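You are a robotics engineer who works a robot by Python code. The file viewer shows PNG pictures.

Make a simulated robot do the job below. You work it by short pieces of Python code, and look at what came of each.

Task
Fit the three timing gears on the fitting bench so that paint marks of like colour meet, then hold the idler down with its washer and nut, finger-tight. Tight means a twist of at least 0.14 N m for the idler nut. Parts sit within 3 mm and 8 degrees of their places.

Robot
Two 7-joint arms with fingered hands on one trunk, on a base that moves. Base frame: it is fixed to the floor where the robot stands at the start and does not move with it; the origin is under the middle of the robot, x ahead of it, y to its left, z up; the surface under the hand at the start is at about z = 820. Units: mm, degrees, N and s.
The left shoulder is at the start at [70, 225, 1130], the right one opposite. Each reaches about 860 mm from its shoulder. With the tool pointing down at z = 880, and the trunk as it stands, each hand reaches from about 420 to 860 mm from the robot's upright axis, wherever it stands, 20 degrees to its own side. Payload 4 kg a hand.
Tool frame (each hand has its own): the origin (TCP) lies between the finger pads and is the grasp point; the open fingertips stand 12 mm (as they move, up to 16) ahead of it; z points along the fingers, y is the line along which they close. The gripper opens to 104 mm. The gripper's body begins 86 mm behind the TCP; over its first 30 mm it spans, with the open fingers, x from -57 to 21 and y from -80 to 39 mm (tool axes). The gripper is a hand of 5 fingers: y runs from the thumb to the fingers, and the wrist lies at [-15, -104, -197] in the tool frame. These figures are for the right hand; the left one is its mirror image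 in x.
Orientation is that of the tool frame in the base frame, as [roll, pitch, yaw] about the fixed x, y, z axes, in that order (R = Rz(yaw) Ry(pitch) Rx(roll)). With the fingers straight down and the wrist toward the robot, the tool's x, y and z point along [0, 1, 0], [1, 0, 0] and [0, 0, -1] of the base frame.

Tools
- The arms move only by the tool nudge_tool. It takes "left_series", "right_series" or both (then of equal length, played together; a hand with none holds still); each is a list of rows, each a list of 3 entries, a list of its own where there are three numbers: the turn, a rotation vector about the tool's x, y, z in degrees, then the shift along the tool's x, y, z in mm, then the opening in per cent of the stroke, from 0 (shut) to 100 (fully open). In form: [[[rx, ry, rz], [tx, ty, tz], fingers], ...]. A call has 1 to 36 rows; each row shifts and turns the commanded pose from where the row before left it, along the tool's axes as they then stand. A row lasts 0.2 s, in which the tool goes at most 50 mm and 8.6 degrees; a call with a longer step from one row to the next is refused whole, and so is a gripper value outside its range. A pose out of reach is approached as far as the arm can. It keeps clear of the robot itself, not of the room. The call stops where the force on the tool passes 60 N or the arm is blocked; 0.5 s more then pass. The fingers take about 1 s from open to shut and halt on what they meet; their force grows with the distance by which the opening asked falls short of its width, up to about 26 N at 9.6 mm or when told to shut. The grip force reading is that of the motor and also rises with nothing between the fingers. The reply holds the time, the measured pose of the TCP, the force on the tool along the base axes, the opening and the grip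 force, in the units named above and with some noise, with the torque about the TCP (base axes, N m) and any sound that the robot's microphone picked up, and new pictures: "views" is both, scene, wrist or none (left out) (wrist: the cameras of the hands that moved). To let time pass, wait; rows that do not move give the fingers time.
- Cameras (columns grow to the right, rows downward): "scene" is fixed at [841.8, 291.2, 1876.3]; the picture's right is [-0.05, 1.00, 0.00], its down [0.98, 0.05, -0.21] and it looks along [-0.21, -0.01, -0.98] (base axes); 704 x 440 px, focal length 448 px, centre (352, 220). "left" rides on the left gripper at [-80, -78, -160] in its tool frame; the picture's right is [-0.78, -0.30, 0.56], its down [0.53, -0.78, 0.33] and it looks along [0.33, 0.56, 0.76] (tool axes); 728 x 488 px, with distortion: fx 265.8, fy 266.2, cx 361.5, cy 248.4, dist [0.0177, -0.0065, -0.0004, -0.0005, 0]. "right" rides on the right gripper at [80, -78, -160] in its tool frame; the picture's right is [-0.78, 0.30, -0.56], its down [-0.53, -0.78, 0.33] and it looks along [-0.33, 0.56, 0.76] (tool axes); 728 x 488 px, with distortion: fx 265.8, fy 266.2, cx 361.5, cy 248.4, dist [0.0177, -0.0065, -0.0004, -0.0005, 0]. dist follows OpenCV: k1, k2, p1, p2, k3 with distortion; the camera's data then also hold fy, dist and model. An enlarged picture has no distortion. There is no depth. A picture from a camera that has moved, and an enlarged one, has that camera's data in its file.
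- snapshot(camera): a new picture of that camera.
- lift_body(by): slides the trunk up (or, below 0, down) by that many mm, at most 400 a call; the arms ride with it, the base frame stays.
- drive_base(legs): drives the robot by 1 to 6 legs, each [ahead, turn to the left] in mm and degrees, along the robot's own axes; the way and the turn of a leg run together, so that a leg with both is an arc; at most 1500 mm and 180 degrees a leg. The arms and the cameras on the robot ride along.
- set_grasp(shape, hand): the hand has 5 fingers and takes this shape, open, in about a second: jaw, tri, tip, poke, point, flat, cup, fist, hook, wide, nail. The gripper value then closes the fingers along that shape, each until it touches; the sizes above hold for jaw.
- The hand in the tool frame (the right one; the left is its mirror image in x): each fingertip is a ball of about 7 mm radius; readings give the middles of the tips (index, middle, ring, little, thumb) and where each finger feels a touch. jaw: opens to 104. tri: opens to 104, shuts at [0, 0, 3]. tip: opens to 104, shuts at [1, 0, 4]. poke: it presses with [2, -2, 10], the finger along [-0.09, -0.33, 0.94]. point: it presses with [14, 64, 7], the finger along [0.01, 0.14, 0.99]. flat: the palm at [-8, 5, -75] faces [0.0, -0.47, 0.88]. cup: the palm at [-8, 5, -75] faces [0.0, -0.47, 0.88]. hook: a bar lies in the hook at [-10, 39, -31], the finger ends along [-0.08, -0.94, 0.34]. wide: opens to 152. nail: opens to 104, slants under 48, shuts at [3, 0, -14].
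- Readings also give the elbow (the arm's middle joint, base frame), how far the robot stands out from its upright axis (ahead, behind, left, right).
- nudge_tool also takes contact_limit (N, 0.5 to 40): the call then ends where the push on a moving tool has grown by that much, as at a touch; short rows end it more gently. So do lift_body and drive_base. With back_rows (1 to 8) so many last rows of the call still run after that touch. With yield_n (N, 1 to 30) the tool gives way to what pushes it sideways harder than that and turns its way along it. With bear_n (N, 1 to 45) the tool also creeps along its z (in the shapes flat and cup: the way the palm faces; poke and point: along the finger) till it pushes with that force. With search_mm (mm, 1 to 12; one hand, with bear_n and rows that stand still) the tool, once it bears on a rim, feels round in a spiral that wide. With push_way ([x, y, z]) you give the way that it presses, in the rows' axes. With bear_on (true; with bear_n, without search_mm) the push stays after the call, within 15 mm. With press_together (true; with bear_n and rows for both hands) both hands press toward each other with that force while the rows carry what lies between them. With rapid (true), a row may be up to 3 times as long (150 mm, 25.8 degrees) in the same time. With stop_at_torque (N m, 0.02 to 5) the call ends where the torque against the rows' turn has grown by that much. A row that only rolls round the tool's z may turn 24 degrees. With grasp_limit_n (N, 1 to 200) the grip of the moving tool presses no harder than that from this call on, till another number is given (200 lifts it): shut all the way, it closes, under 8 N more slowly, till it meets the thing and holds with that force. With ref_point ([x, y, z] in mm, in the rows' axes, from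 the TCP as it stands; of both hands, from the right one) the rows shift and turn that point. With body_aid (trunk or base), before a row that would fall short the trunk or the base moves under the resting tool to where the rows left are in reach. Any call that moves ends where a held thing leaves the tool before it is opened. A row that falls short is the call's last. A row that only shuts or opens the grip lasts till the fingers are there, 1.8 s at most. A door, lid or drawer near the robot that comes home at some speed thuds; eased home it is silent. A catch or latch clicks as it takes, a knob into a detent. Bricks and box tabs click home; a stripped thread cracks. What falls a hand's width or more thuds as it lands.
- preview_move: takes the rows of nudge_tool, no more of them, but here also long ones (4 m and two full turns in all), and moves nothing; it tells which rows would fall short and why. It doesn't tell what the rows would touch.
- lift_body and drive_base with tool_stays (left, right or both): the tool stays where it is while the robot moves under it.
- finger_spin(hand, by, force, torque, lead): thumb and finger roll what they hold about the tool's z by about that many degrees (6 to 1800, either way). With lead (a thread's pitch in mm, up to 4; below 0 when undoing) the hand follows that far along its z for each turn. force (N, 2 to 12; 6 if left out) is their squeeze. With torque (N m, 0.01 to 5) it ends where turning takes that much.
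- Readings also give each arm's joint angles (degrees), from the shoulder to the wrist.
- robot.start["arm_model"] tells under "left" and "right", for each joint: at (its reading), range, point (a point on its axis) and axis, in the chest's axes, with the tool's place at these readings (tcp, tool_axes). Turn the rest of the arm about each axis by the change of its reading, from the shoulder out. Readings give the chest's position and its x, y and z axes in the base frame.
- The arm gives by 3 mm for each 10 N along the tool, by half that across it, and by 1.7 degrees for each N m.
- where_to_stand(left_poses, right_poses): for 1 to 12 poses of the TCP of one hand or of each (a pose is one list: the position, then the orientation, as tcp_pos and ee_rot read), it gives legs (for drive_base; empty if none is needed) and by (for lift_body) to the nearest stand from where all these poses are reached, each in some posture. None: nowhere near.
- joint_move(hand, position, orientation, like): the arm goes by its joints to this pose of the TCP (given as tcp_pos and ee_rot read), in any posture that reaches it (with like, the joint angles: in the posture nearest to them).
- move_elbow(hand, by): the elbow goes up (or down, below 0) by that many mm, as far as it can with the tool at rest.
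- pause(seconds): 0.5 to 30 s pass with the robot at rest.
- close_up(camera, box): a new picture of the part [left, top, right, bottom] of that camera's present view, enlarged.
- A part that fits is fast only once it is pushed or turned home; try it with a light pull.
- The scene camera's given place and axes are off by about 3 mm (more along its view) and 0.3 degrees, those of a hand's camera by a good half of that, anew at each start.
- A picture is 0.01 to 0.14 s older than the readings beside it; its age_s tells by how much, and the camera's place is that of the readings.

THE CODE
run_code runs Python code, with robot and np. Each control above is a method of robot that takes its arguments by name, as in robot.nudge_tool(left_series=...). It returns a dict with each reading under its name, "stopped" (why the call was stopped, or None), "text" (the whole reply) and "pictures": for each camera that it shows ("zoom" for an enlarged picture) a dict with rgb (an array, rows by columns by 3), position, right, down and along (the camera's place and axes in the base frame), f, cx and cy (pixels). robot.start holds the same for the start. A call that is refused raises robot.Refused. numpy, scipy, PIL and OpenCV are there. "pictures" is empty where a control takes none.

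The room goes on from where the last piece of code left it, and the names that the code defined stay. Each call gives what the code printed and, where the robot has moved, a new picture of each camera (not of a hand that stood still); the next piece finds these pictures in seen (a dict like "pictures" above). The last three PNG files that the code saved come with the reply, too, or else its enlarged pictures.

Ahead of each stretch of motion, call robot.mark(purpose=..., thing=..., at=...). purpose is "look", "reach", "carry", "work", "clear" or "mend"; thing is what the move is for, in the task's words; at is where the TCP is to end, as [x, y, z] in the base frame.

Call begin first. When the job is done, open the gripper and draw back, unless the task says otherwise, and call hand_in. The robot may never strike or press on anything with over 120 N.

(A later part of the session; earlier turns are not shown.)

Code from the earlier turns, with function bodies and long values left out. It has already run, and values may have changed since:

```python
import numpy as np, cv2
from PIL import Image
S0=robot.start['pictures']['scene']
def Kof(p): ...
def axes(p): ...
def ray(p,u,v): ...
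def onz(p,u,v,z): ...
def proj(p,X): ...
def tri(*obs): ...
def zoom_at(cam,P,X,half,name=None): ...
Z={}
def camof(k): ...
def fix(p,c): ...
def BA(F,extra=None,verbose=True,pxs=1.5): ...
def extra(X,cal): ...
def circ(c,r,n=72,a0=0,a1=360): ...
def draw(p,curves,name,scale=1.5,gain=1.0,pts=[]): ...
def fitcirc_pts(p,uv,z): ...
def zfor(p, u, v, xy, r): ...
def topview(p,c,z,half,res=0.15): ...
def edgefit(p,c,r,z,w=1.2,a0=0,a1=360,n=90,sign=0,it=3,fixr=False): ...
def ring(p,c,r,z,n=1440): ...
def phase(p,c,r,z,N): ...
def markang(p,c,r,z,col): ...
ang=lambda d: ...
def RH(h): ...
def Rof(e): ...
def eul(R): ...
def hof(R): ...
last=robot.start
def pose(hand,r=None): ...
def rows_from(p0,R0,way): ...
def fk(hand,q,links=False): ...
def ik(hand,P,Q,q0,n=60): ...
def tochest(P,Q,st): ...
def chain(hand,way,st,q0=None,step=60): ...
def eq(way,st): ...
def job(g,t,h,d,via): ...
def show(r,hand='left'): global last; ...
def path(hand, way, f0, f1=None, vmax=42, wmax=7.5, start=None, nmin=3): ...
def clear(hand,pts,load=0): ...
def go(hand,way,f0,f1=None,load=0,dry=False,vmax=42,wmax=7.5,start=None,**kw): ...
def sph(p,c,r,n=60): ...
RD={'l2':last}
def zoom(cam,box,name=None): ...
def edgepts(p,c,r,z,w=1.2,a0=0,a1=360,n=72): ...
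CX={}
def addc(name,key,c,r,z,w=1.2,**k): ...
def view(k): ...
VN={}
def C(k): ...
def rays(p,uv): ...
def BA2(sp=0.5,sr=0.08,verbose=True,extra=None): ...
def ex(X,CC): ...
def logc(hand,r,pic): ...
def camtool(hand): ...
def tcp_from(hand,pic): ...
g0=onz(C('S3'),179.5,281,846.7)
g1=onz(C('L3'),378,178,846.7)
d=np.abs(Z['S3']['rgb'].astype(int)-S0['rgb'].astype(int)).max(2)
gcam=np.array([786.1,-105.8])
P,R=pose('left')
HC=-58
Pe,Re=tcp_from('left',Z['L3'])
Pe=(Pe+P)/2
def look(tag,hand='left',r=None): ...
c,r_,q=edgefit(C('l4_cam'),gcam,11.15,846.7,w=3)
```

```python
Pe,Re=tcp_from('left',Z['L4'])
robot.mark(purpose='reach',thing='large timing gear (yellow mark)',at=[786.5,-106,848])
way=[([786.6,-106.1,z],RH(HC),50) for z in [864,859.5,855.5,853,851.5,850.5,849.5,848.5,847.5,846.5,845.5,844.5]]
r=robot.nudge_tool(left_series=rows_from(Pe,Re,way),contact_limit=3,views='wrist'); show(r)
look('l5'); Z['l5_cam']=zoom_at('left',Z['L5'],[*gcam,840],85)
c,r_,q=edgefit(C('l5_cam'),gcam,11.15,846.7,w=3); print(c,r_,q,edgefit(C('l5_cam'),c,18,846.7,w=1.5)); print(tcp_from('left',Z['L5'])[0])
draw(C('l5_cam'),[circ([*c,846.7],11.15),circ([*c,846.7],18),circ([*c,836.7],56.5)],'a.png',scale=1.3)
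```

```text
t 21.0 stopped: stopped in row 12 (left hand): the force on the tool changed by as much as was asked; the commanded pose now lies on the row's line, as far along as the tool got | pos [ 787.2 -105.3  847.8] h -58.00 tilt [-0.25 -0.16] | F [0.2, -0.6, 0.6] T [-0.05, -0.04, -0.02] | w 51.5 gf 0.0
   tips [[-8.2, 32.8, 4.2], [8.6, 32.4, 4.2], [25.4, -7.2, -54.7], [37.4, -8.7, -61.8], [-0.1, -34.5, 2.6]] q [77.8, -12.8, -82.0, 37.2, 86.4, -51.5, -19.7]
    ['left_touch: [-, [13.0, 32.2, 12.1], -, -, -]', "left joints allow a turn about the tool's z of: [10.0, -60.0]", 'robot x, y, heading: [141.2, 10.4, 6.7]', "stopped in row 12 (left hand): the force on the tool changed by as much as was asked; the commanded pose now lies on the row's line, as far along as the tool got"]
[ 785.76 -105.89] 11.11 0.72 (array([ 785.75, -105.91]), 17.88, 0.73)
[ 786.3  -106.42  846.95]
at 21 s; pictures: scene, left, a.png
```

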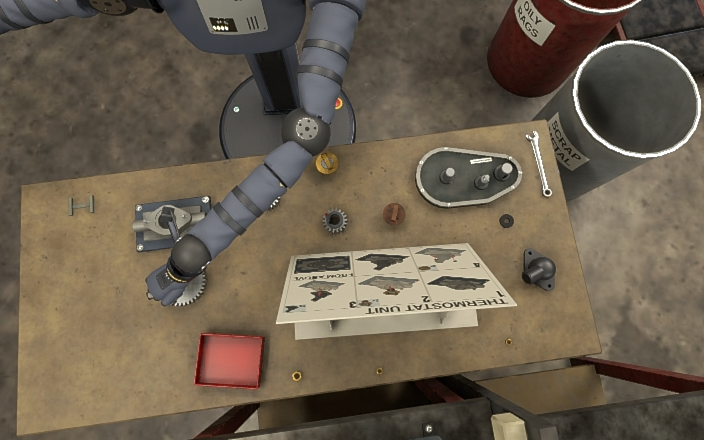

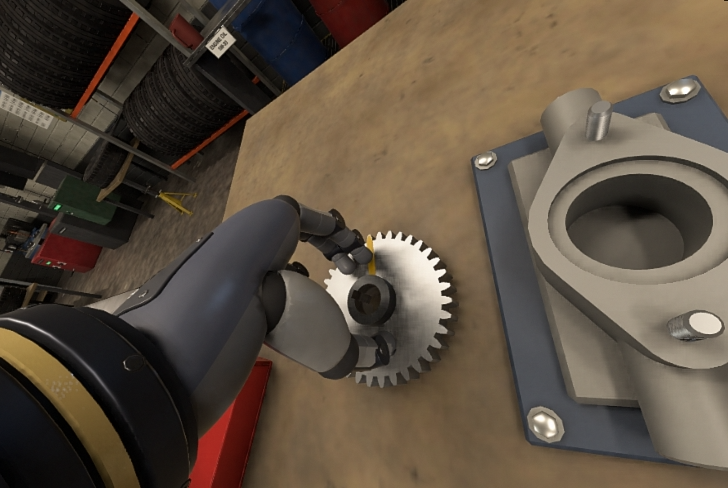

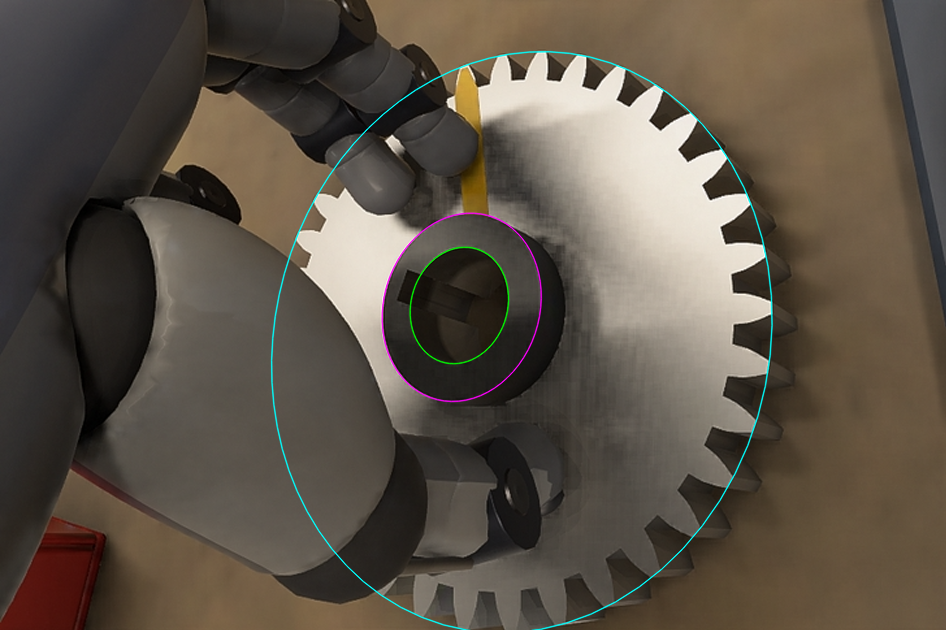

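```python
r=robot.nudge_tool(left_series=[[[0,0,0],[0,0,-0.3],40],[[0,0,0],[0,0,0],0]],views='wrist'); show(r)
look('l6'); Z['l6_cam']=zoom_at('left',Z['L6'],[*gcam,840],85)
c,r_,q=edgefit(C('l6_cam'),gcam,11.15,846.7,w=3); print(c,r_,q,edgefit(C('l6_cam'),c,18,846.7,w=1.5)); print(tcp_from('left',Z['L6'])[0])
draw(C('l6_cam'),[circ([*c,846.7],11.15),circ([*c,846.7],18),circ([*c,836.7],56.5)],'a.png',scale=1.3)
```

```text
t 22.6 stopped: None | pos [ 786.7 -105.5  850.6] h -58.00 tilt [-0.31 -0.07] | F [-1.4, 2.3, 1.5] T [0.03, 0.02, 0.02] | w 27.7 gf 25.5
   tips [[-8.5, 20.8, 3.3], [9.4, 21.5, 2.7], [24.8, -6.6, -61.1], [36.5, -7.5, -67.3], [-0.3, -22.3, 2.6]] q [77.9, -12.6, -82.0, 37.5, 86.3, -51.7, -19.4]
    ['left_touch: [[-7.2, 16.7, 4.0], [7.0, 16.6, 3.7], -, -, [-0.4, -17.0, 3.0]]', "left joints allow a turn about the tool's z of: [10.0, -60.0]", 'robot x, y, heading: [141.2, 10.4, 6.7]']
[ 786.17 -107.2 ] 11.11 0.71 (array([ 786.15, -107.25]), 17.88, 0.63)
[ 785.93 -105.63  848.46]
at 23 s; pictures: scene, left, a.png
```

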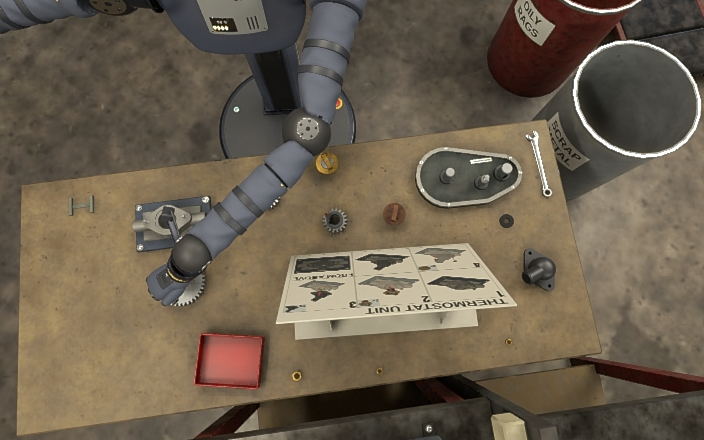

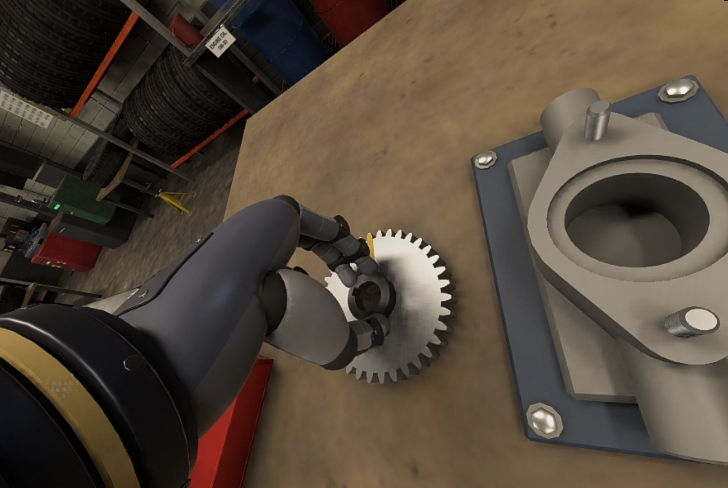

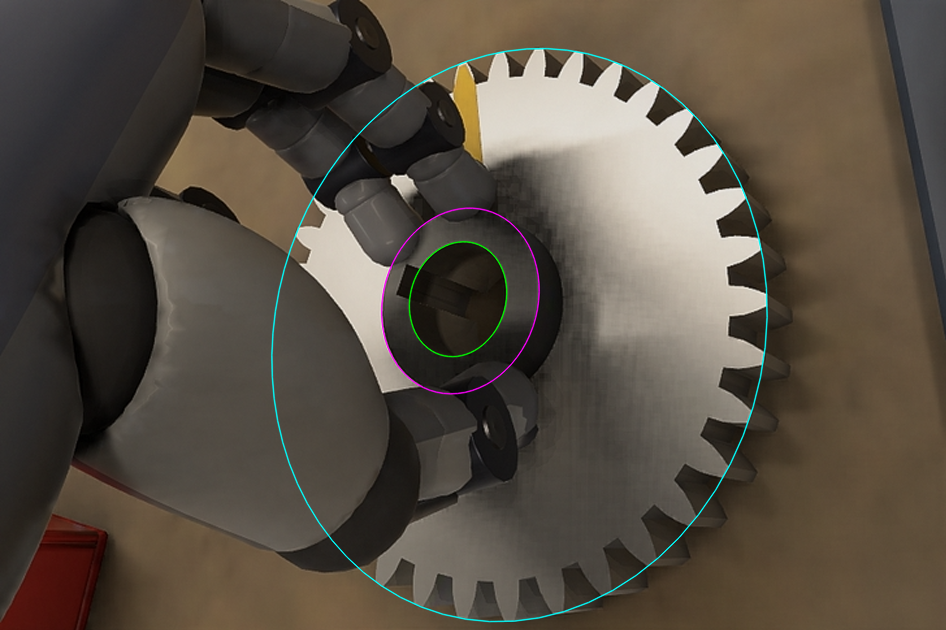

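```python
robot.mark(purpose='mend',thing='large timing gear: deeper grip on the hub',at=[786.2,-106,845.6])
r=robot.nudge_tool(left_series=[[[0,0,0],[0,0,0],36],[[0,0,0],[0,0.3,1.5],36],[[0,0,0],[0,0.3,1.3],36],[[0,0,0],[0,0,0],0]],views='wrist'); show(r)
look('l7'); Z['l7_cam']=zoom_at('left',Z['L7'],[*gcam,840],85)
c,r_,q=edgefit(C('l7_cam'),gcam,11.15,846.7,w=3); print(c,r_,q,edgefit(C('l7_cam'),c,18,846.7,w=1.5)); print(tcp_from('left',Z['L7'])[0])
draw(C('l7_cam'),[circ([*c,846.7],11.15),circ([*c,846.7],18),circ([*c,836.7],56.5)],'a.png',scale=1.3)
```

```text
t 24.5 stopped: None | pos [ 784.6 -107.1  847.6] h -58.00 tilt [-0.31 -0.07] | F [0.9, -0.4, 4.5] T [0.04, 0.05, -0.01] | w 32.0 gf 13.8
   tips [[-8.5, 20.8, 3.3], [8.4, 23.2, 4.0], [24.9, -7.3, -54.3], [37.2, -7.1, -62.5], [0.8, -25.3, 4.2]] q [77.8, -12.9, -82.0, 37.2, 86.2, -51.7, -19.5]
    ['left_touch: [[-7.0, 18.9, 8.9], -, -, -, [-2.0, -26.1, 10.4]]', "left joints allow a turn about the tool's z of: [10.0, -60.0]", 'robot x, y, heading: [141.2, 10.4, 6.7]']
[ 786.06 -107.06] 11.12 0.73 (array([ 786.05, -107.08]), 17.9, 0.76)
[ 784.82 -107.44  847.52]
at 24 s; pictures: scene, left, a.png
```

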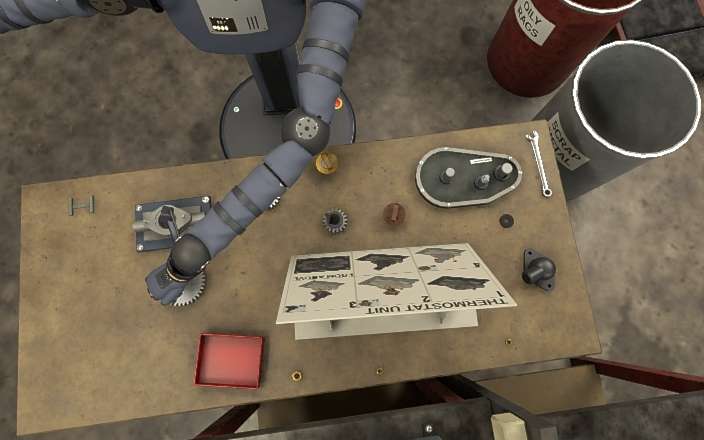

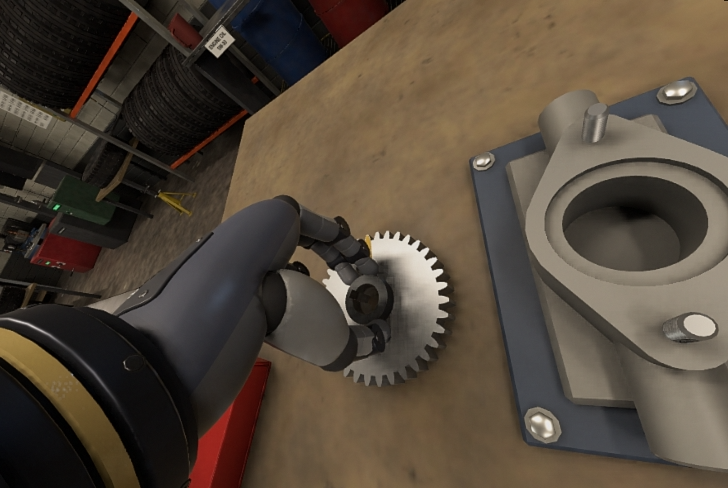

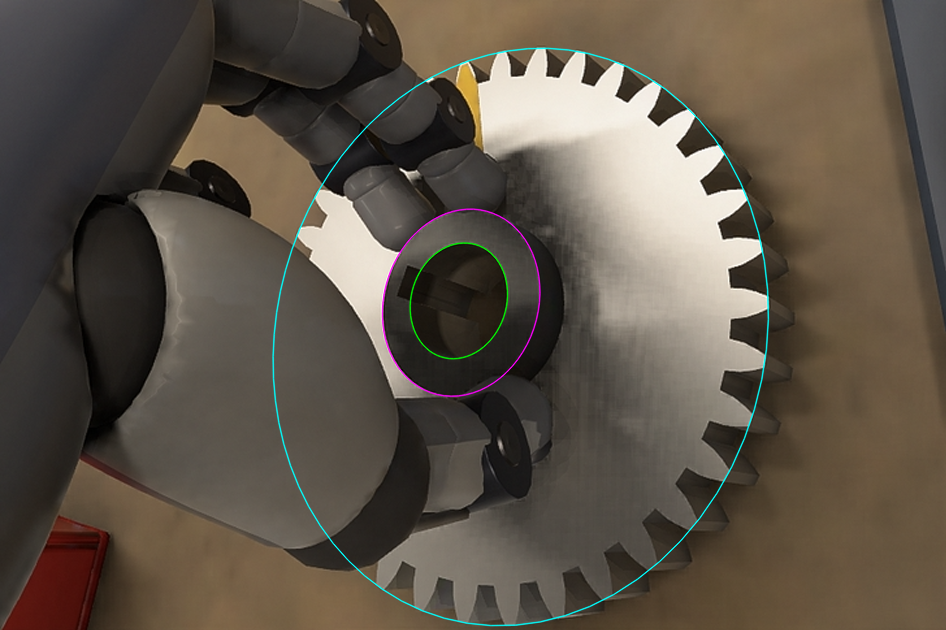

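```python
r=robot.nudge_tool(left_series=[[[0,0,0],[0,0,0],0],[[0,0,0],[0,0,-0.5],0],[[0,0,0],[0,0,-0.5],0],[[0,0,0],[0,0,0],0],[[0,0,0],[0,0,0],0]],views='wrist'); show(r)
look('l8'); Z['l8_cam']=zoom_at('left',Z['L8'],[*gcam,840],85)
c,r_,q=edgefit(C('l8_cam'),gcam,11.15,846.7,w=3); print(c,r_,q,edgefit(C('l8_cam'),c,18,846.7,w=1.5)); print(tcp_from('left',Z['L8'])[0])
Z['l8_hub']=zoom_at('left',Z['L8'],[*gcam,845],50)
draw(C('l8_hub'),[circ([*c,846.7],11.15)],'a.png',scale=1.3,gain=1.6)
```

```text
t 25.6 stopped: None | pos [ 784.3 -107.   847.2] h -58.00 tilt [-0.45 -0.04] | F [-2.4, 0.3, 1.7] T [0.03, 0.0, -0.01] | w 26.4 gf 26.1
   tips [[-9.2, 19.4, 4.3], [9.3, 21.3, 3.1], [25.4, -6.3, -63.8], [36.8, -5.8, -68.5], [1.4, -22.7, 2.7]] q [77.7, -12.8, -82.0, 37.3, 86.3, -51.6, -19.6]
    ['left_touch: [[-7.1, 15.7, 4.1], [8.4, 16.1, 2.2], -, -, [0.0, -19.2, 3.3]]', "left joints allow a turn about the tool's z of: [10.0, -60.0]", 'robot x, y, heading: [141.2, 10.4, 6.7]']
[ 785.93 -107.11] 11.11 0.72 (array([ 785.91, -107.12]), 17.88, 0.59)
[ 784.42 -107.41  847.12]
at 26 s; pictures: scene, left, a.png
```

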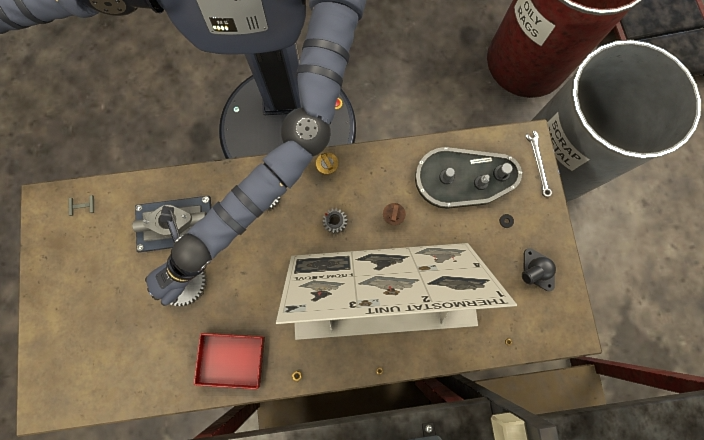

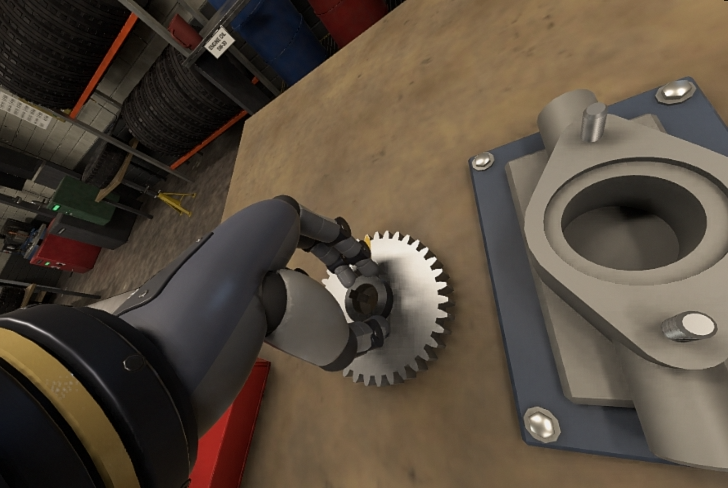

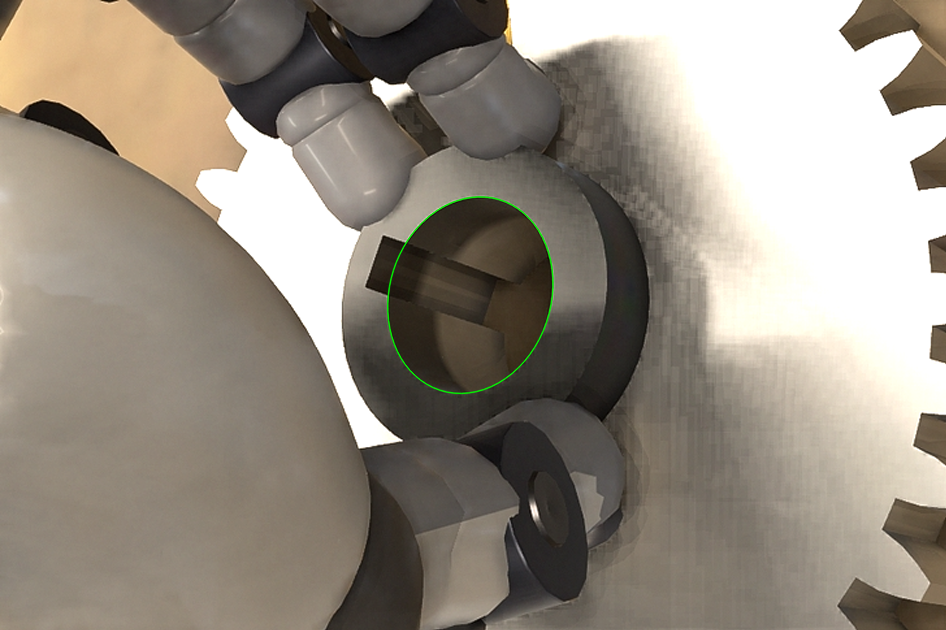

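```python
robot.mark(purpose='carry',thing='large timing gear (yellow mark)',at=[502,506,872])
r=robot.nudge_tool(left_series=[[[0,0,0],[0,0,-z],0] for z in (2,4,6,8,6,3)],views='wrist'); show(r)
look('l9'); Z['l9_cam']=zoom_at('left',Z['L9'],[*gcam,866],85,'a.png')
```

```text
t 27.1 stopped: stopped in row 6 (left hand): the held thing left the tool; the commanded pose is now the measured one | pos [ 787.9 -106.5  868.5] h -57.90 tilt [-0.14  0.03] | F [0.4, -0.4, 0.2] T [-0.01, -0.01, 0.0] | w 3.8 gf 0.1
   tips [[-8.8, 10.0, 4.1], [8.7, 9.2, 4.5], [25.4, -7.1, -56.3], [35.8, -8.3, -62.0], [0.0, -7.9, 3.3]] q [79.5, -12.4, -81.0, 38.3, 85.9, -53.4, -18.4]
    ["left joints allow a turn about the tool's z of: [10.0, -60.0]", 'robot x, y, heading: [141.3, 10.4, 6.7]', 'stopped in row 6 (left hand): the held thing left the tool; the commanded pose is now the measured one']
at 27 s; pictures: scene, left, a.png
```

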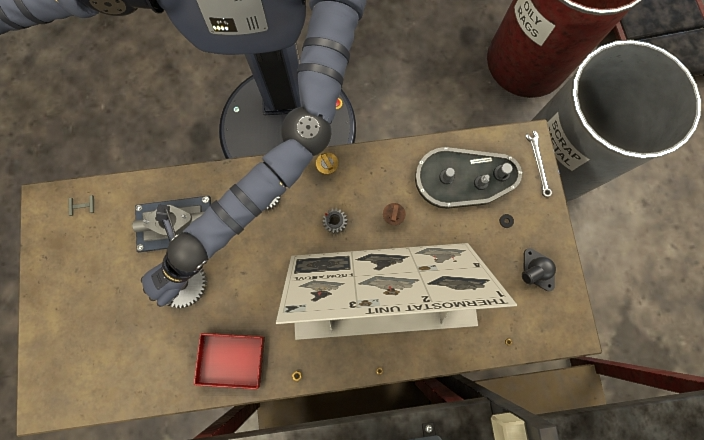

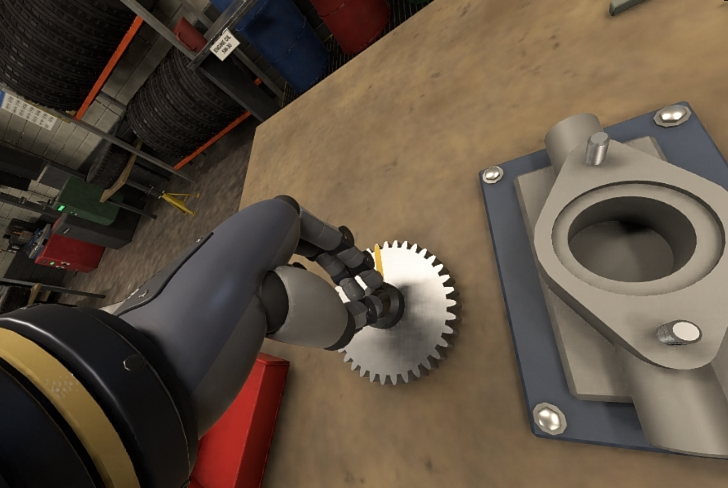

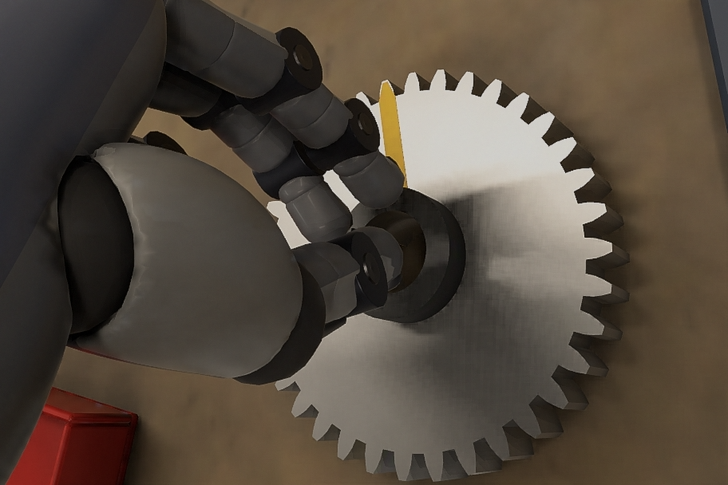

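```python
robot.mark(purpose='mend',thing='large timing gear: wide grasp on its rim',at=[780,-113,835])
r=robot.set_grasp(shape='wide',hand='left'); show(r)
look('l10'); Z['l10_cam']=zoom_at('left',Z['L10'],[*gcam,840],90)
c,r_,q=edgefit(C('l10_cam'),gcam,11.15,846,w=3); print(c,r_,q,edgefit(C('l10_cam'),c,18,846,w=1.5),phase(C('l10_cam'),c,54.5,836,36)); print(tcp_from('left',Z['L10'])[0])
draw(C('l10_cam'),[circ([*c,846],11.15),circ([*c,846],18),circ([*c,836],56.5)],'a.png',scale=1.3)
```

```text
t 28.0 stopped: None | pos [ 787.9 -106.6  868.2] h -57.90 tilt [-0.14  0.03] | F [-0.7, -0.4, -0.1] T [-0.02, -0.01, 0.0] | w 148.7 gf 0.1
   tips [[-6.8, 77.4, -10.3], [10.8, 78.9, -9.9], [27.9, 75.4, -12.3], [45.6, 70.8, -30.6], [0.6, -81.3, -12.9]] q [79.5, -12.4, -81.0, 38.3, 85.9, -53.4, -18.4]
    ['robot x, y, heading: [141.2, 10.4, 6.7]']
[ 790.5  -106.34] 11.21 0.91 (array([ 790.47, -106.34]), 18.02, 0.88) (36, np.float64(7.45))
[ 787.31 -106.52  868.14]
at 28 s; pictures: scene, left, a.png
```

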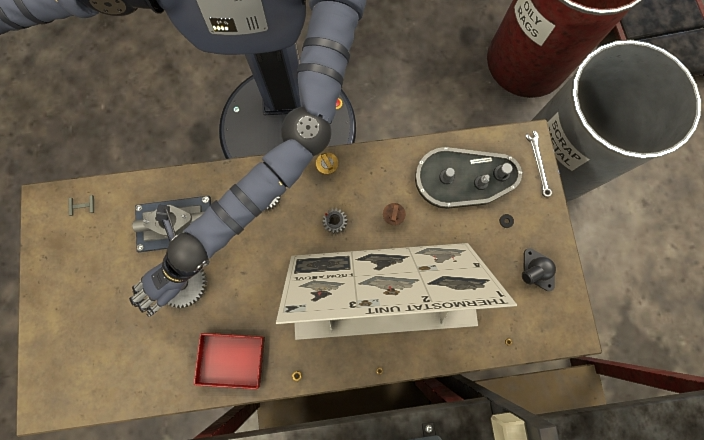

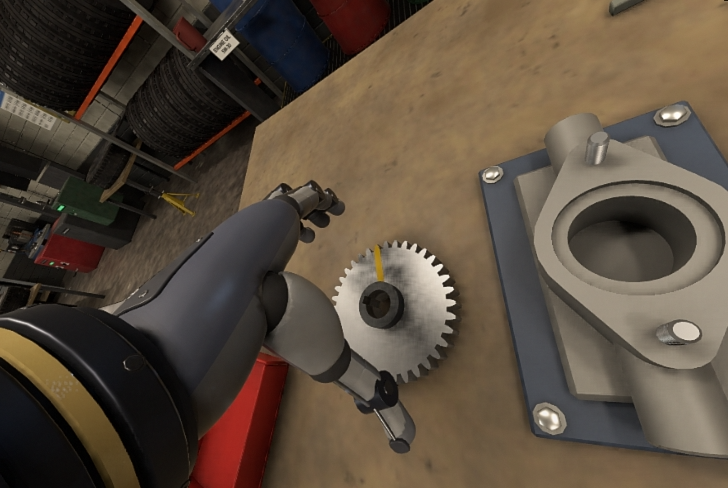

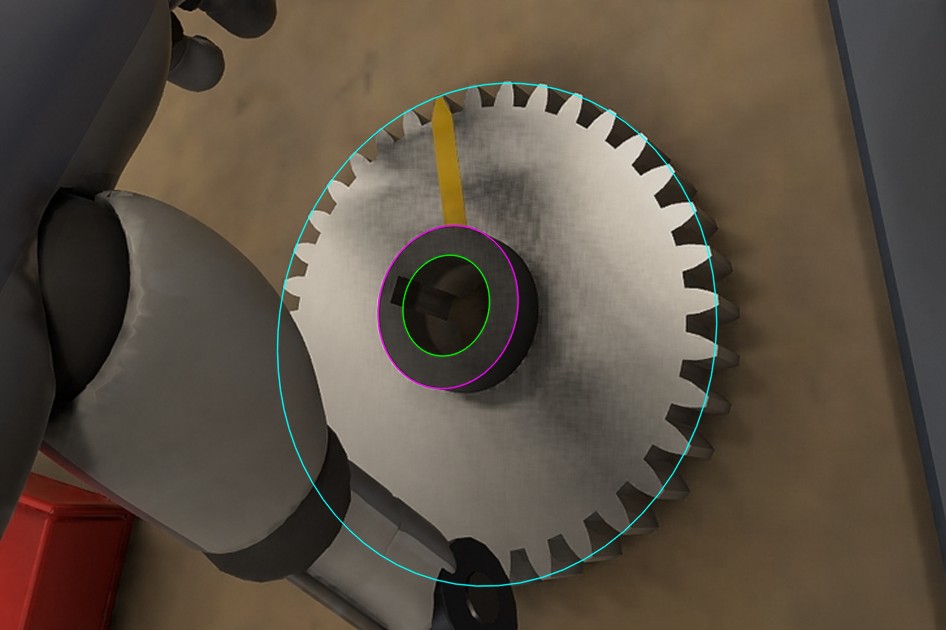

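```python
gcam=np.array([790.3,-106.3]); HC=-42
Pe,Re=tcp_from('left',Z['L10']); Pe=(Pe+pose('left')[0])/2
T=np.r_[gcam,0]-RH(HC)@np.array([5,0,0]); print(T)
r=go('left',[([*T[:2],856],RH(HC)),([*T[:2],833],RH(HC))],100,87,start=(Pe,Re),vmax=9,wmax=6,views='wrist')
look('l11'); Z['l11_cam']=zoom_at('left',Z['L11'],[*gcam,840],125)
c,r_,q=edgefit(C('l11_cam'),gcam,11.15,846,w=3); print(c,r_,q,edgefit(C('l11_cam'),c,18,846,w=1.5)); Pe,Re=tcp_from('left',Z['L11']); print(Pe,Re.T@(np.r_[c,846]-Pe))
draw(C('l11_cam'),[circ([*c,846],11.15),circ([*c,846],18),circ([*c,836],56.5)],'a.png',scale=1.3)
```

```text
[ 786.95 -110.02    0.  ]
8 rows; card clearance [138.   0.   8.] every row is in reach
t 30.1 stopped: None | pos [ 786.9 -110.   833.9] h -42.30 tilt [ 0.3  -0.41] | F [-0.4, 0.2, 0.8] T [0.01, -0.02, -0.02] | w 138.1 gf 12.4
   tips [[-6.2, 71.7, -7.2], [10.7, 73.9, -6.3], [27.3, 74.2, -7.7], [42.8, 68.1, -27.8], [0.6, -74.0, -7.7]] q [77.6, -10.8, -87.9, 45.6, 72.0, -47.5, 10.3]
    ["left joints allow a turn about the tool's z of: [20.0, -40.0]", 'robot x, y, heading: [141.2, 10.4, 6.7]']
[ 790.25 -106.26] 11.12 0.63 (array([ 790.2 , -106.21]), 17.95, 0.68)
[ 786.44 -110.25  832.96] [  5.5    0.24 -13.05]
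at 30 s; pictures: scene, left, a.png
```

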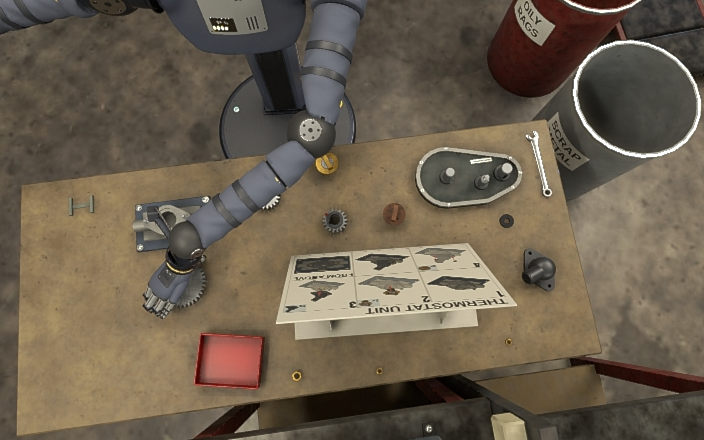

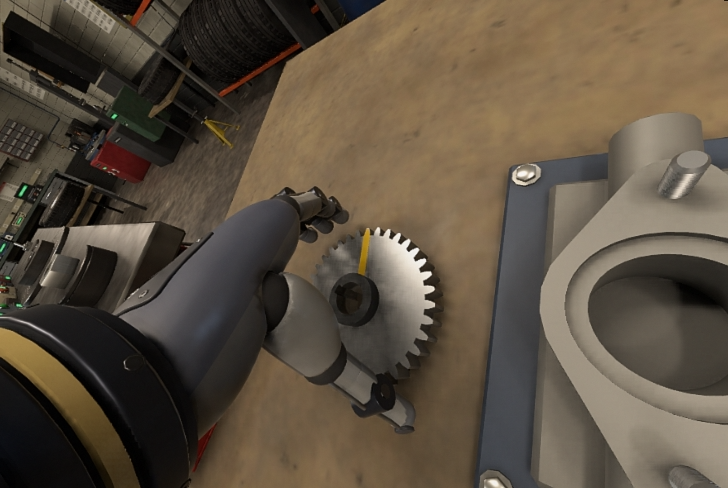

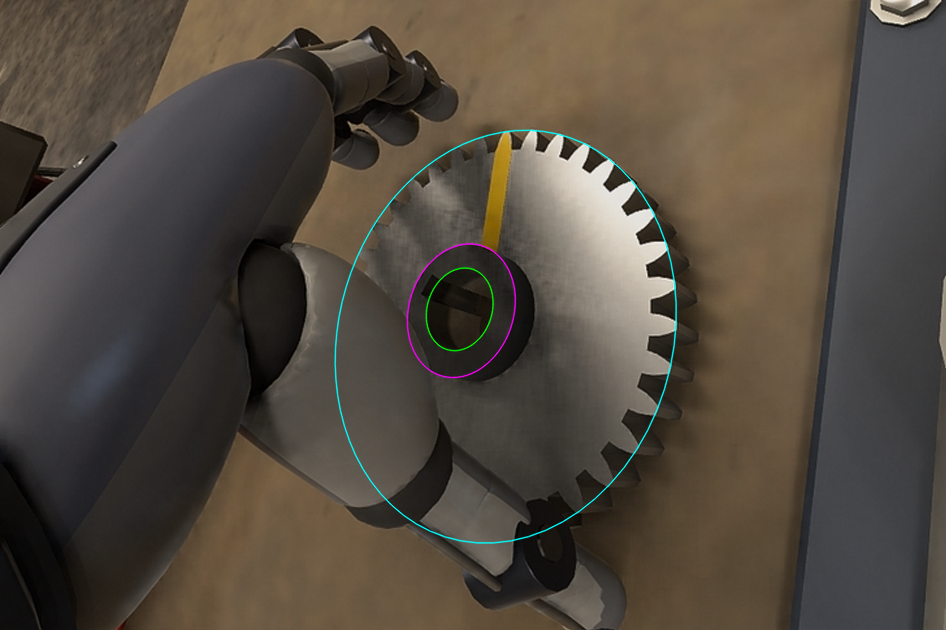

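```python
r=robot.nudge_tool(left_series=[[[0,0,0],[0.2,0.1,1.6],82],[[0,0,0],[0.2,0.1,1.6],80],[[0,0,0],[0,0,0],0],[[0,0,0],[0,0,0],0],[[0,0,0],[0,0,0],0]],views='wrist'); show(r)
look('l12'); Z['l12_cam']=zoom_at('left',Z['L12'],[*gcam,840],125)
c,r_,q=edgefit(C('l12_cam'),gcam,11.15,846,w=3); print(c,r_,q,edgefit(C('l12_cam'),c,18,846,w=1.5)); Pe,Re=tcp_from('left',Z['L12']); print(Pe,Re.T@(np.r_[c,846]-Pe))
draw(C('l12_cam'),[circ([*c,846],11.15),circ([*c,846],18),circ([*c,836],56.5)],'a.png',scale=1.3)
```

```text
t 32.4 stopped: None | pos [ 787.2 -110.7  832.3] h -42.30 tilt [ 0.09 -0.35] | F [1.0, -0.5, 4.4] T [0.03, 0.14, -0.25] | w 103.0 gf 25.9
   tips [[-6.8, 54.3, 4.0], [11.0, 59.2, 4.2], [27.3, 57.6, 0.5], [42.7, 53.6, -16.4], [2.3, -60.0, 0.8]] q [77.4, -11.2, -87.8, 44.8, 72.3, -47.7, 9.6]
    ['left_touch: [[-7.6, 51.5, -2.0], [11.2, 55.9, 3.6], [26.5, 53.2, 0.2], -, [1.5, -57.5, -3.2]]', "left joints allow a turn about the tool's z of: [20.0, -40.0]", 'robot x, y, heading: [141.3, 10.4, 6.7]']
[ 790.86 -104.23] 11.15 0.41 (array([ 790.83, -104.16]), 18.06, 0.58)
[ 786.06 -108.34  832.42] [  6.24   0.82 -13.59]
at 32 s; pictures: scene, left, a.png
```

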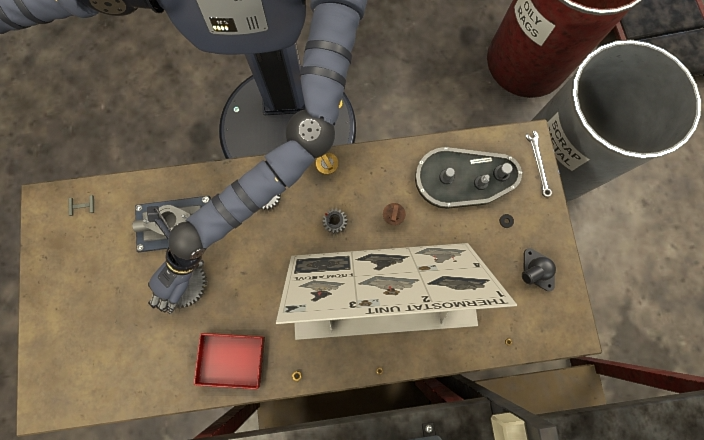

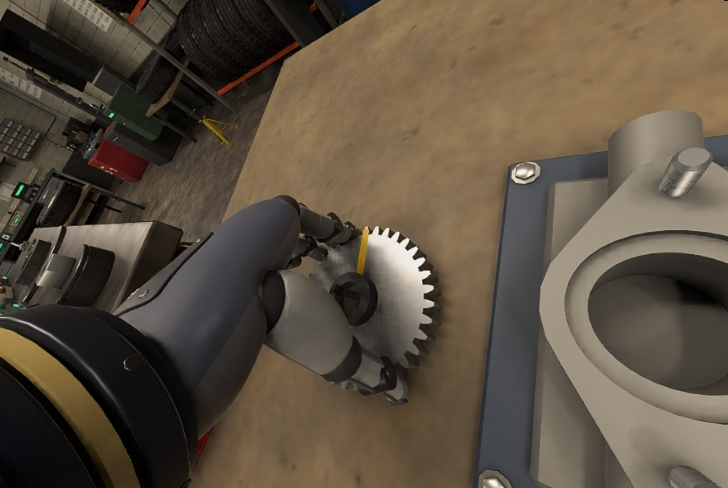

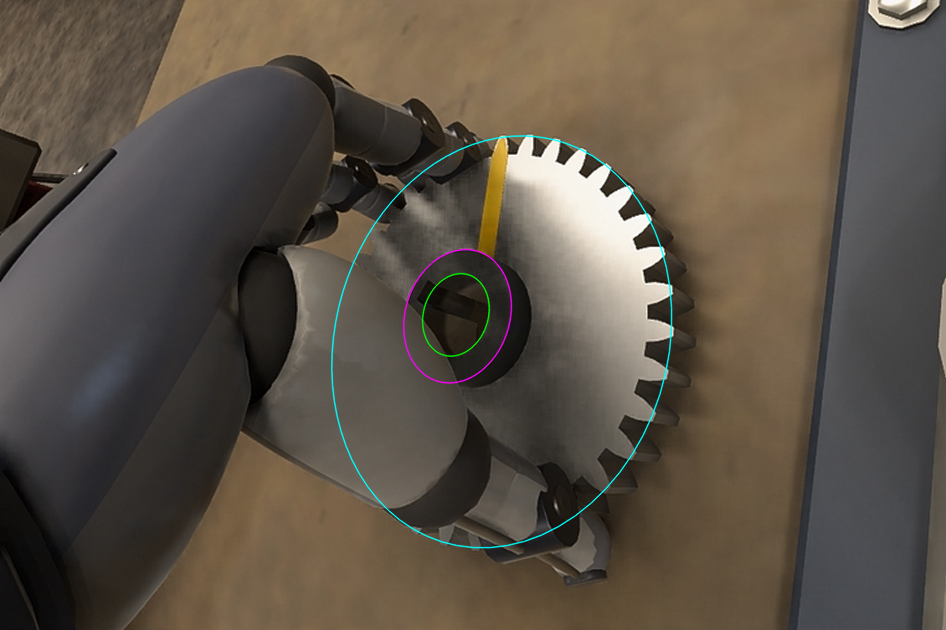

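```python
robot.mark(purpose='carry',thing='large timing gear (yellow mark)',at=[502,506,858])
r=robot.nudge_tool(left_series=[[[0,0,0],[0,0,-z],0] for z in (2,4,6,9,8,4)],views='wrist'); show(r)
look('l13'); Z['l13_cam']=zoom_at('left',Z['L13'],[*gcam,868],115,'a.png')
```

```text
t 34.2 stopped: stopped in row 6 (left hand): the held thing left the tool; the commanded pose is now the measured one | pos [ 783.8 -109.7  861.6] h -42.00 tilt [ 0.16 -0.28] | F [-0.1, 0.6, 0.2] T [0.01, -0.01, -0.03] | w 16.2 gf 26.6
   tips [[-6.4, 9.9, 2.0], [10.8, 8.0, 0.6], [26.2, 47.2, 1.0], [42.8, 18.2, -12.7], [-2.5, 4.8, -5.6]] q [80.3, -10.2, -88.0, 47.6, 73.3, -49.5, 11.9]
    ["left joints allow a turn about the tool's z of: [30.0, -50.0]", 'robot x, y, heading: [141.2, 10.4, 6.7]', 'stopped in row 6 (left hand): the held thing left the tool; the commanded pose is now the measured one']
at 35 s; pictures: scene, left, a.png
```

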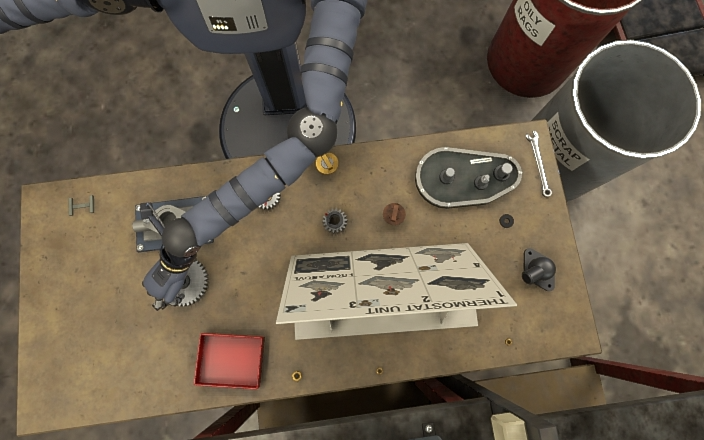

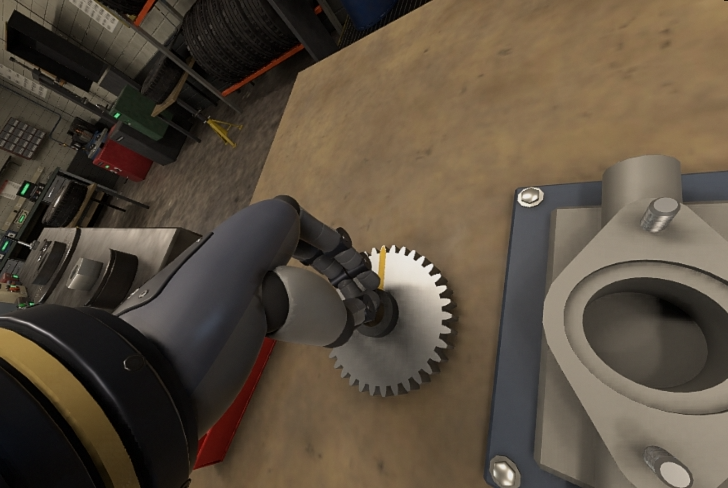

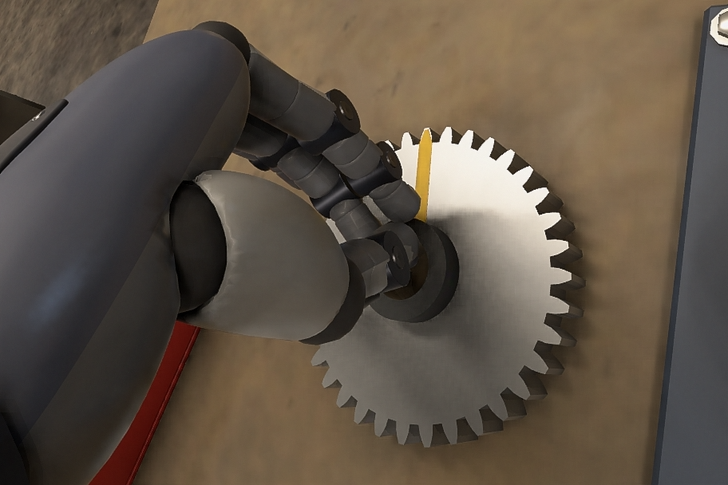

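```python
def intool(key,u,v,x):
    p=C(key); P,R=tcp_from('left',fix(Z[key],VN.get(view(key),np.zeros(6)))); o,d=ray(p,u,v); o=R.T@(o-P); d=R.T@d
    return o+d*(x-o[0])/d[0]
for key,uv in [('l12_cam',(560/1.3,502/1.3)),('l11_cam',(550/1.3,547/1.3)),('l7_cam',(507/1.3,443/1.3)),('l6_cam',(493/1.3,427/1.3)),('l5_cam',(517/1.3,490/1.3))]:
    print(key,'thumb joint',[intool(key,*uv,x) for x in (-8,-11)],RD[view(key)]['left_fingertips'][4])
for key,uv in [('l12_cam',(463/1.3,135/1.3)),('l12_cam',(420/1.3,120/1.3)),('l6_cam',(447/1.3,113/1.3)),('l6_cam',(368/1.3,35/1.3)),('l5_cam',(428/1.3,70/1.3))]:
    print(key,'index joint',[intool(key,*uv,x) for x in (-15,-17)],RD[view(key)]['left_fingertips'][0])
print(last['text'])
c=onz(C('l13_cam'),395,272,846); c,r_,q=edgefit(C('l13_cam'),c,18,846,w=3); print(c,r_,q)
Z['l13_t']=zoom('left',[325,235,415,335],'a.png')
Z['r_self']=zoom('right',[290,330,390,420],'b.png')
Z['r_self2']=zoom('right',[350,195,440,275],'c.png')
```

```text
l12_cam thumb joint [array([ -8.  , -53.28, -18.54]), array([-11.  , -54.26, -24.35])] [2.3, -60.0, 0.8]
l11_cam thumb joint [array([ -8.  , -62.81, -29.61]), array([-11.  , -63.4 , -34.97])] [0.6, -74.0, -7.7]
l7_cam thumb joint [array([ -8.  , -34.  , -17.07]), array([-11.  , -35.79, -22.94])] [0.8, -25.3, 4.2]
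l6_cam thumb joint [array([ -8.  , -30.03, -15.97]), array([-11.  , -31.98, -21.89])] [-0.3, -22.3, 2.6]
l5_cam thumb joint [array([ -8.  , -40.86, -16.32]), array([-11.  , -42.36, -22.23])] [-0.1, -34.5, 2.6]
l12_cam index joint [array([-15.  ,  50.06, -14.61]), array([-17.  ,  46.16, -19.03])] [-6.8, 54.3, 4.0]
l12_cam index joint [array([-15.  ,  43.35, -37.31]), array([-17.  ,  39.65, -41.03])] [-6.8, 54.3, 4.0]
l6_cam index joint [array([-15.  ,  35.64,  -3.  ]), array([-17.  ,  32.18,  -7.77])] [-8.5, 20.8, 3.3]
l6_cam index joint [array([-15.  ,  45.27, -25.46]), array([-17.  ,  41.52, -29.54])] [-8.5, 20.8, 3.3]
l5_cam index joint [array([-15.  ,  44.88,  -5.82]), array([-17.  ,  41.14, -10.5 ])] [-8.2, 32.8, 4.2]
clock: 34.2
left_tcp_pos: [783.8, -109.7, 861.6]
left_ee_rot: [179.7, 0.1, 48.0]
left_contact_force: [-0.1, 0.6, 0.2]
left_ft_torque: [0.01, -0.01, -0.03]
left_width: 16.2
left_gripper_force: 26.6
left_shape: wide
left_fingertips: [[-6.4, 9.9, 2.0], [10.8, 8.0, 0.6], [26.2, 47.2, 1.0], [42.8, 18.2, -12.7], [-2.5, 4.8, -5.6]]
left_joint angles: [80.3, -10.2, -88.0, 47.6, 73.3, -49.5, 11.9]
left_elbow: [506.9, 200.4, 1078.8]
right_tcp_pos: [600.0, -451.6, 1091.0]
right_ee_rot: [-179.9, -0.2, 96.9]
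right_contact_force: [0.1, -0.2, -0.4]
right_ft_torque: [0.0, -0.02, 0.0]
right_width: 103.7
right_gripper_force: 0.1
right_shape: jaw
right_fingertips: [[6.7, 57.4, 3.3], [-11.2, 58.4, 3.3], [-27.4, 59.7, -0.4], [-43.1, 56.9, -18.4], [0.0, -58.6, 1.9]]
right_joint angles: [-2.5, 75.4, 46.8, 108.7, 81.4, -99.6, 8.0]
right_elbow: [286.7, -526.9, 1065.4]
left joints allow a turn about the tool's z of: [30.0, -50.0]
trunk travel left (down, up): [-630.0, 310.0]
robot x, y, heading: [141.2, 10.4, 6.7]
stands out: [696.0, 270.0, 308.0, 609.0]
chest position: [141.9, 8.1, 1134.1]
chest axes: [[0.9927, 0.1202, 0.0002], [-0.1202, 0.9927, 0.0001], [-0.0002, -0.0001, 1.0]]
stopped in row 6 (left hand): the held thing left the tool; the commanded pose is now the measured one
[ 788.12 -101.1 ] 18.1 0.52
at 35 s; pictures: a.png, b.png, c.png
```

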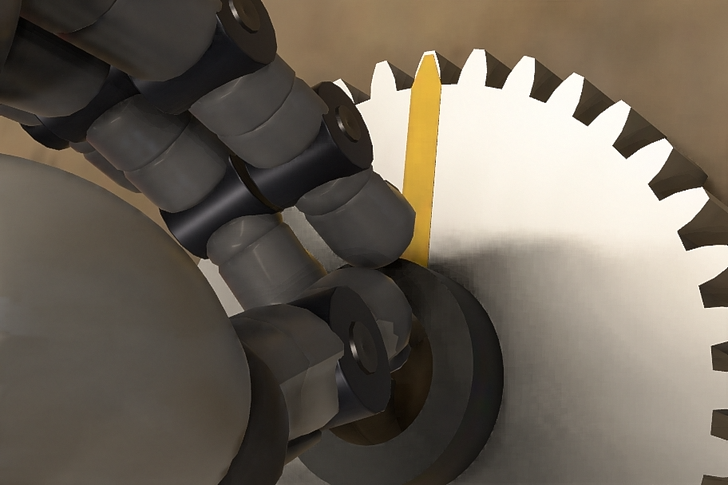

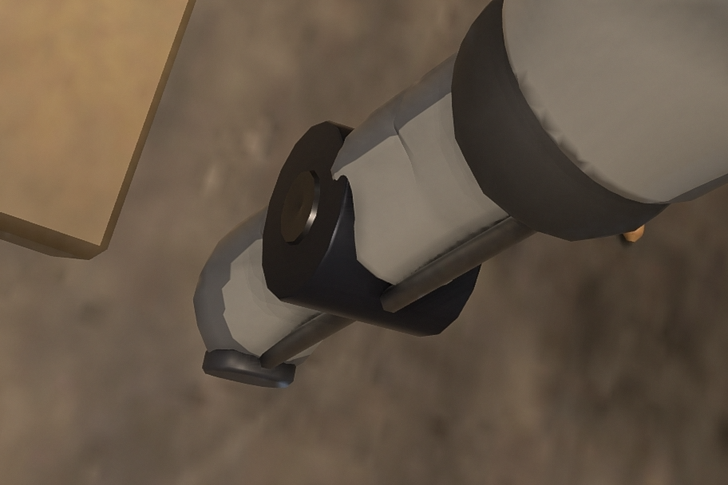

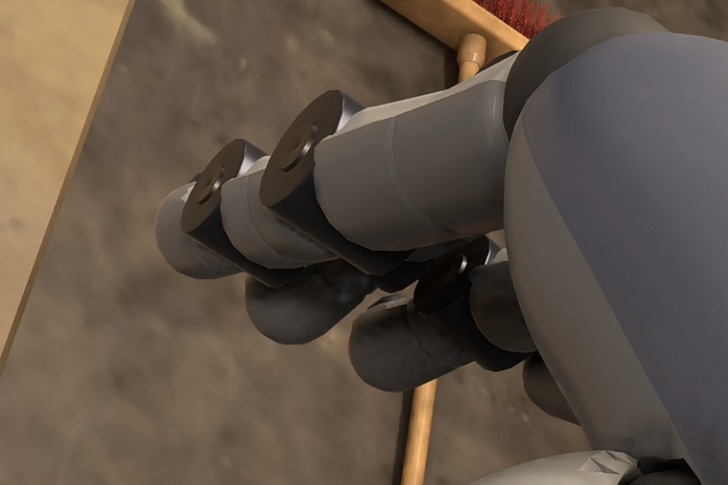

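```python
robot.mark(purpose='mend',thing='large timing gear: regrasp deep on the hub',at=[788,-101,846])
r=robot.set_grasp(shape='tri',hand='left'); show(r)
def circ3(key,c,r,z,w=2.0,**k):
    # centre and height of a level circle of known radius
    p=C(key); cc,rr,q=edgefit(p,c,r,z,w=w,**k); o=p['position']; X3=np.r_[cc,z]
    return o+(X3-o)*r/rr,q
look('l14'); Z['l14_cam']=zoom_at('left',Z['L14'],[788,-101,840],90)
h3,q=circ3('l14_cam',[788,-101],18,846,w=3); b3,q2=circ3('l14_cam',h3,11.16,846,w=1); Pe,Re=tcp_from('left',Z['L14'])
print(h3,q,b3,q2,Pe,Re.T@(h3-Pe),phase(C('l14_cam'),h3,54.5,h3[2]-10,36))
draw(C('l14_cam'),[circ(h3,11.15),circ(h3,18),circ(h3-[0,0,10],56.5)],'a.png',scale=1.3)
```

```text
t 35.6 stopped: None | pos [ 785.4 -110.2  860.8] h -42.00 tilt [ 0.09 -0.35] | F [0.1, 0.3, 0.6] T [-0.01, -0.01, 0.02] | w 97.8 gf 0.1
   tips [[-9.1, 55.9, 3.6], [8.9, 57.4, 4.0], [25.4, -6.9, -52.5], [36.8, -8.8, -59.1], [-0.4, -56.8, 2.3]] q [80.2, -10.4, -87.9, 47.3, 73.3, -49.5, 11.8]
    ['robot x, y, heading: [141.2, 10.4, 6.7]']
[ 787.49 -101.23  847.15] 0.81 [ 787.55 -101.23  847.08] 0.88 [ 786.39 -109.76  861.48] [ 7.11 -4.97 14.29] (36, np.float64(0.25))
at 36 s; pictures: scene, left, a.png
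```

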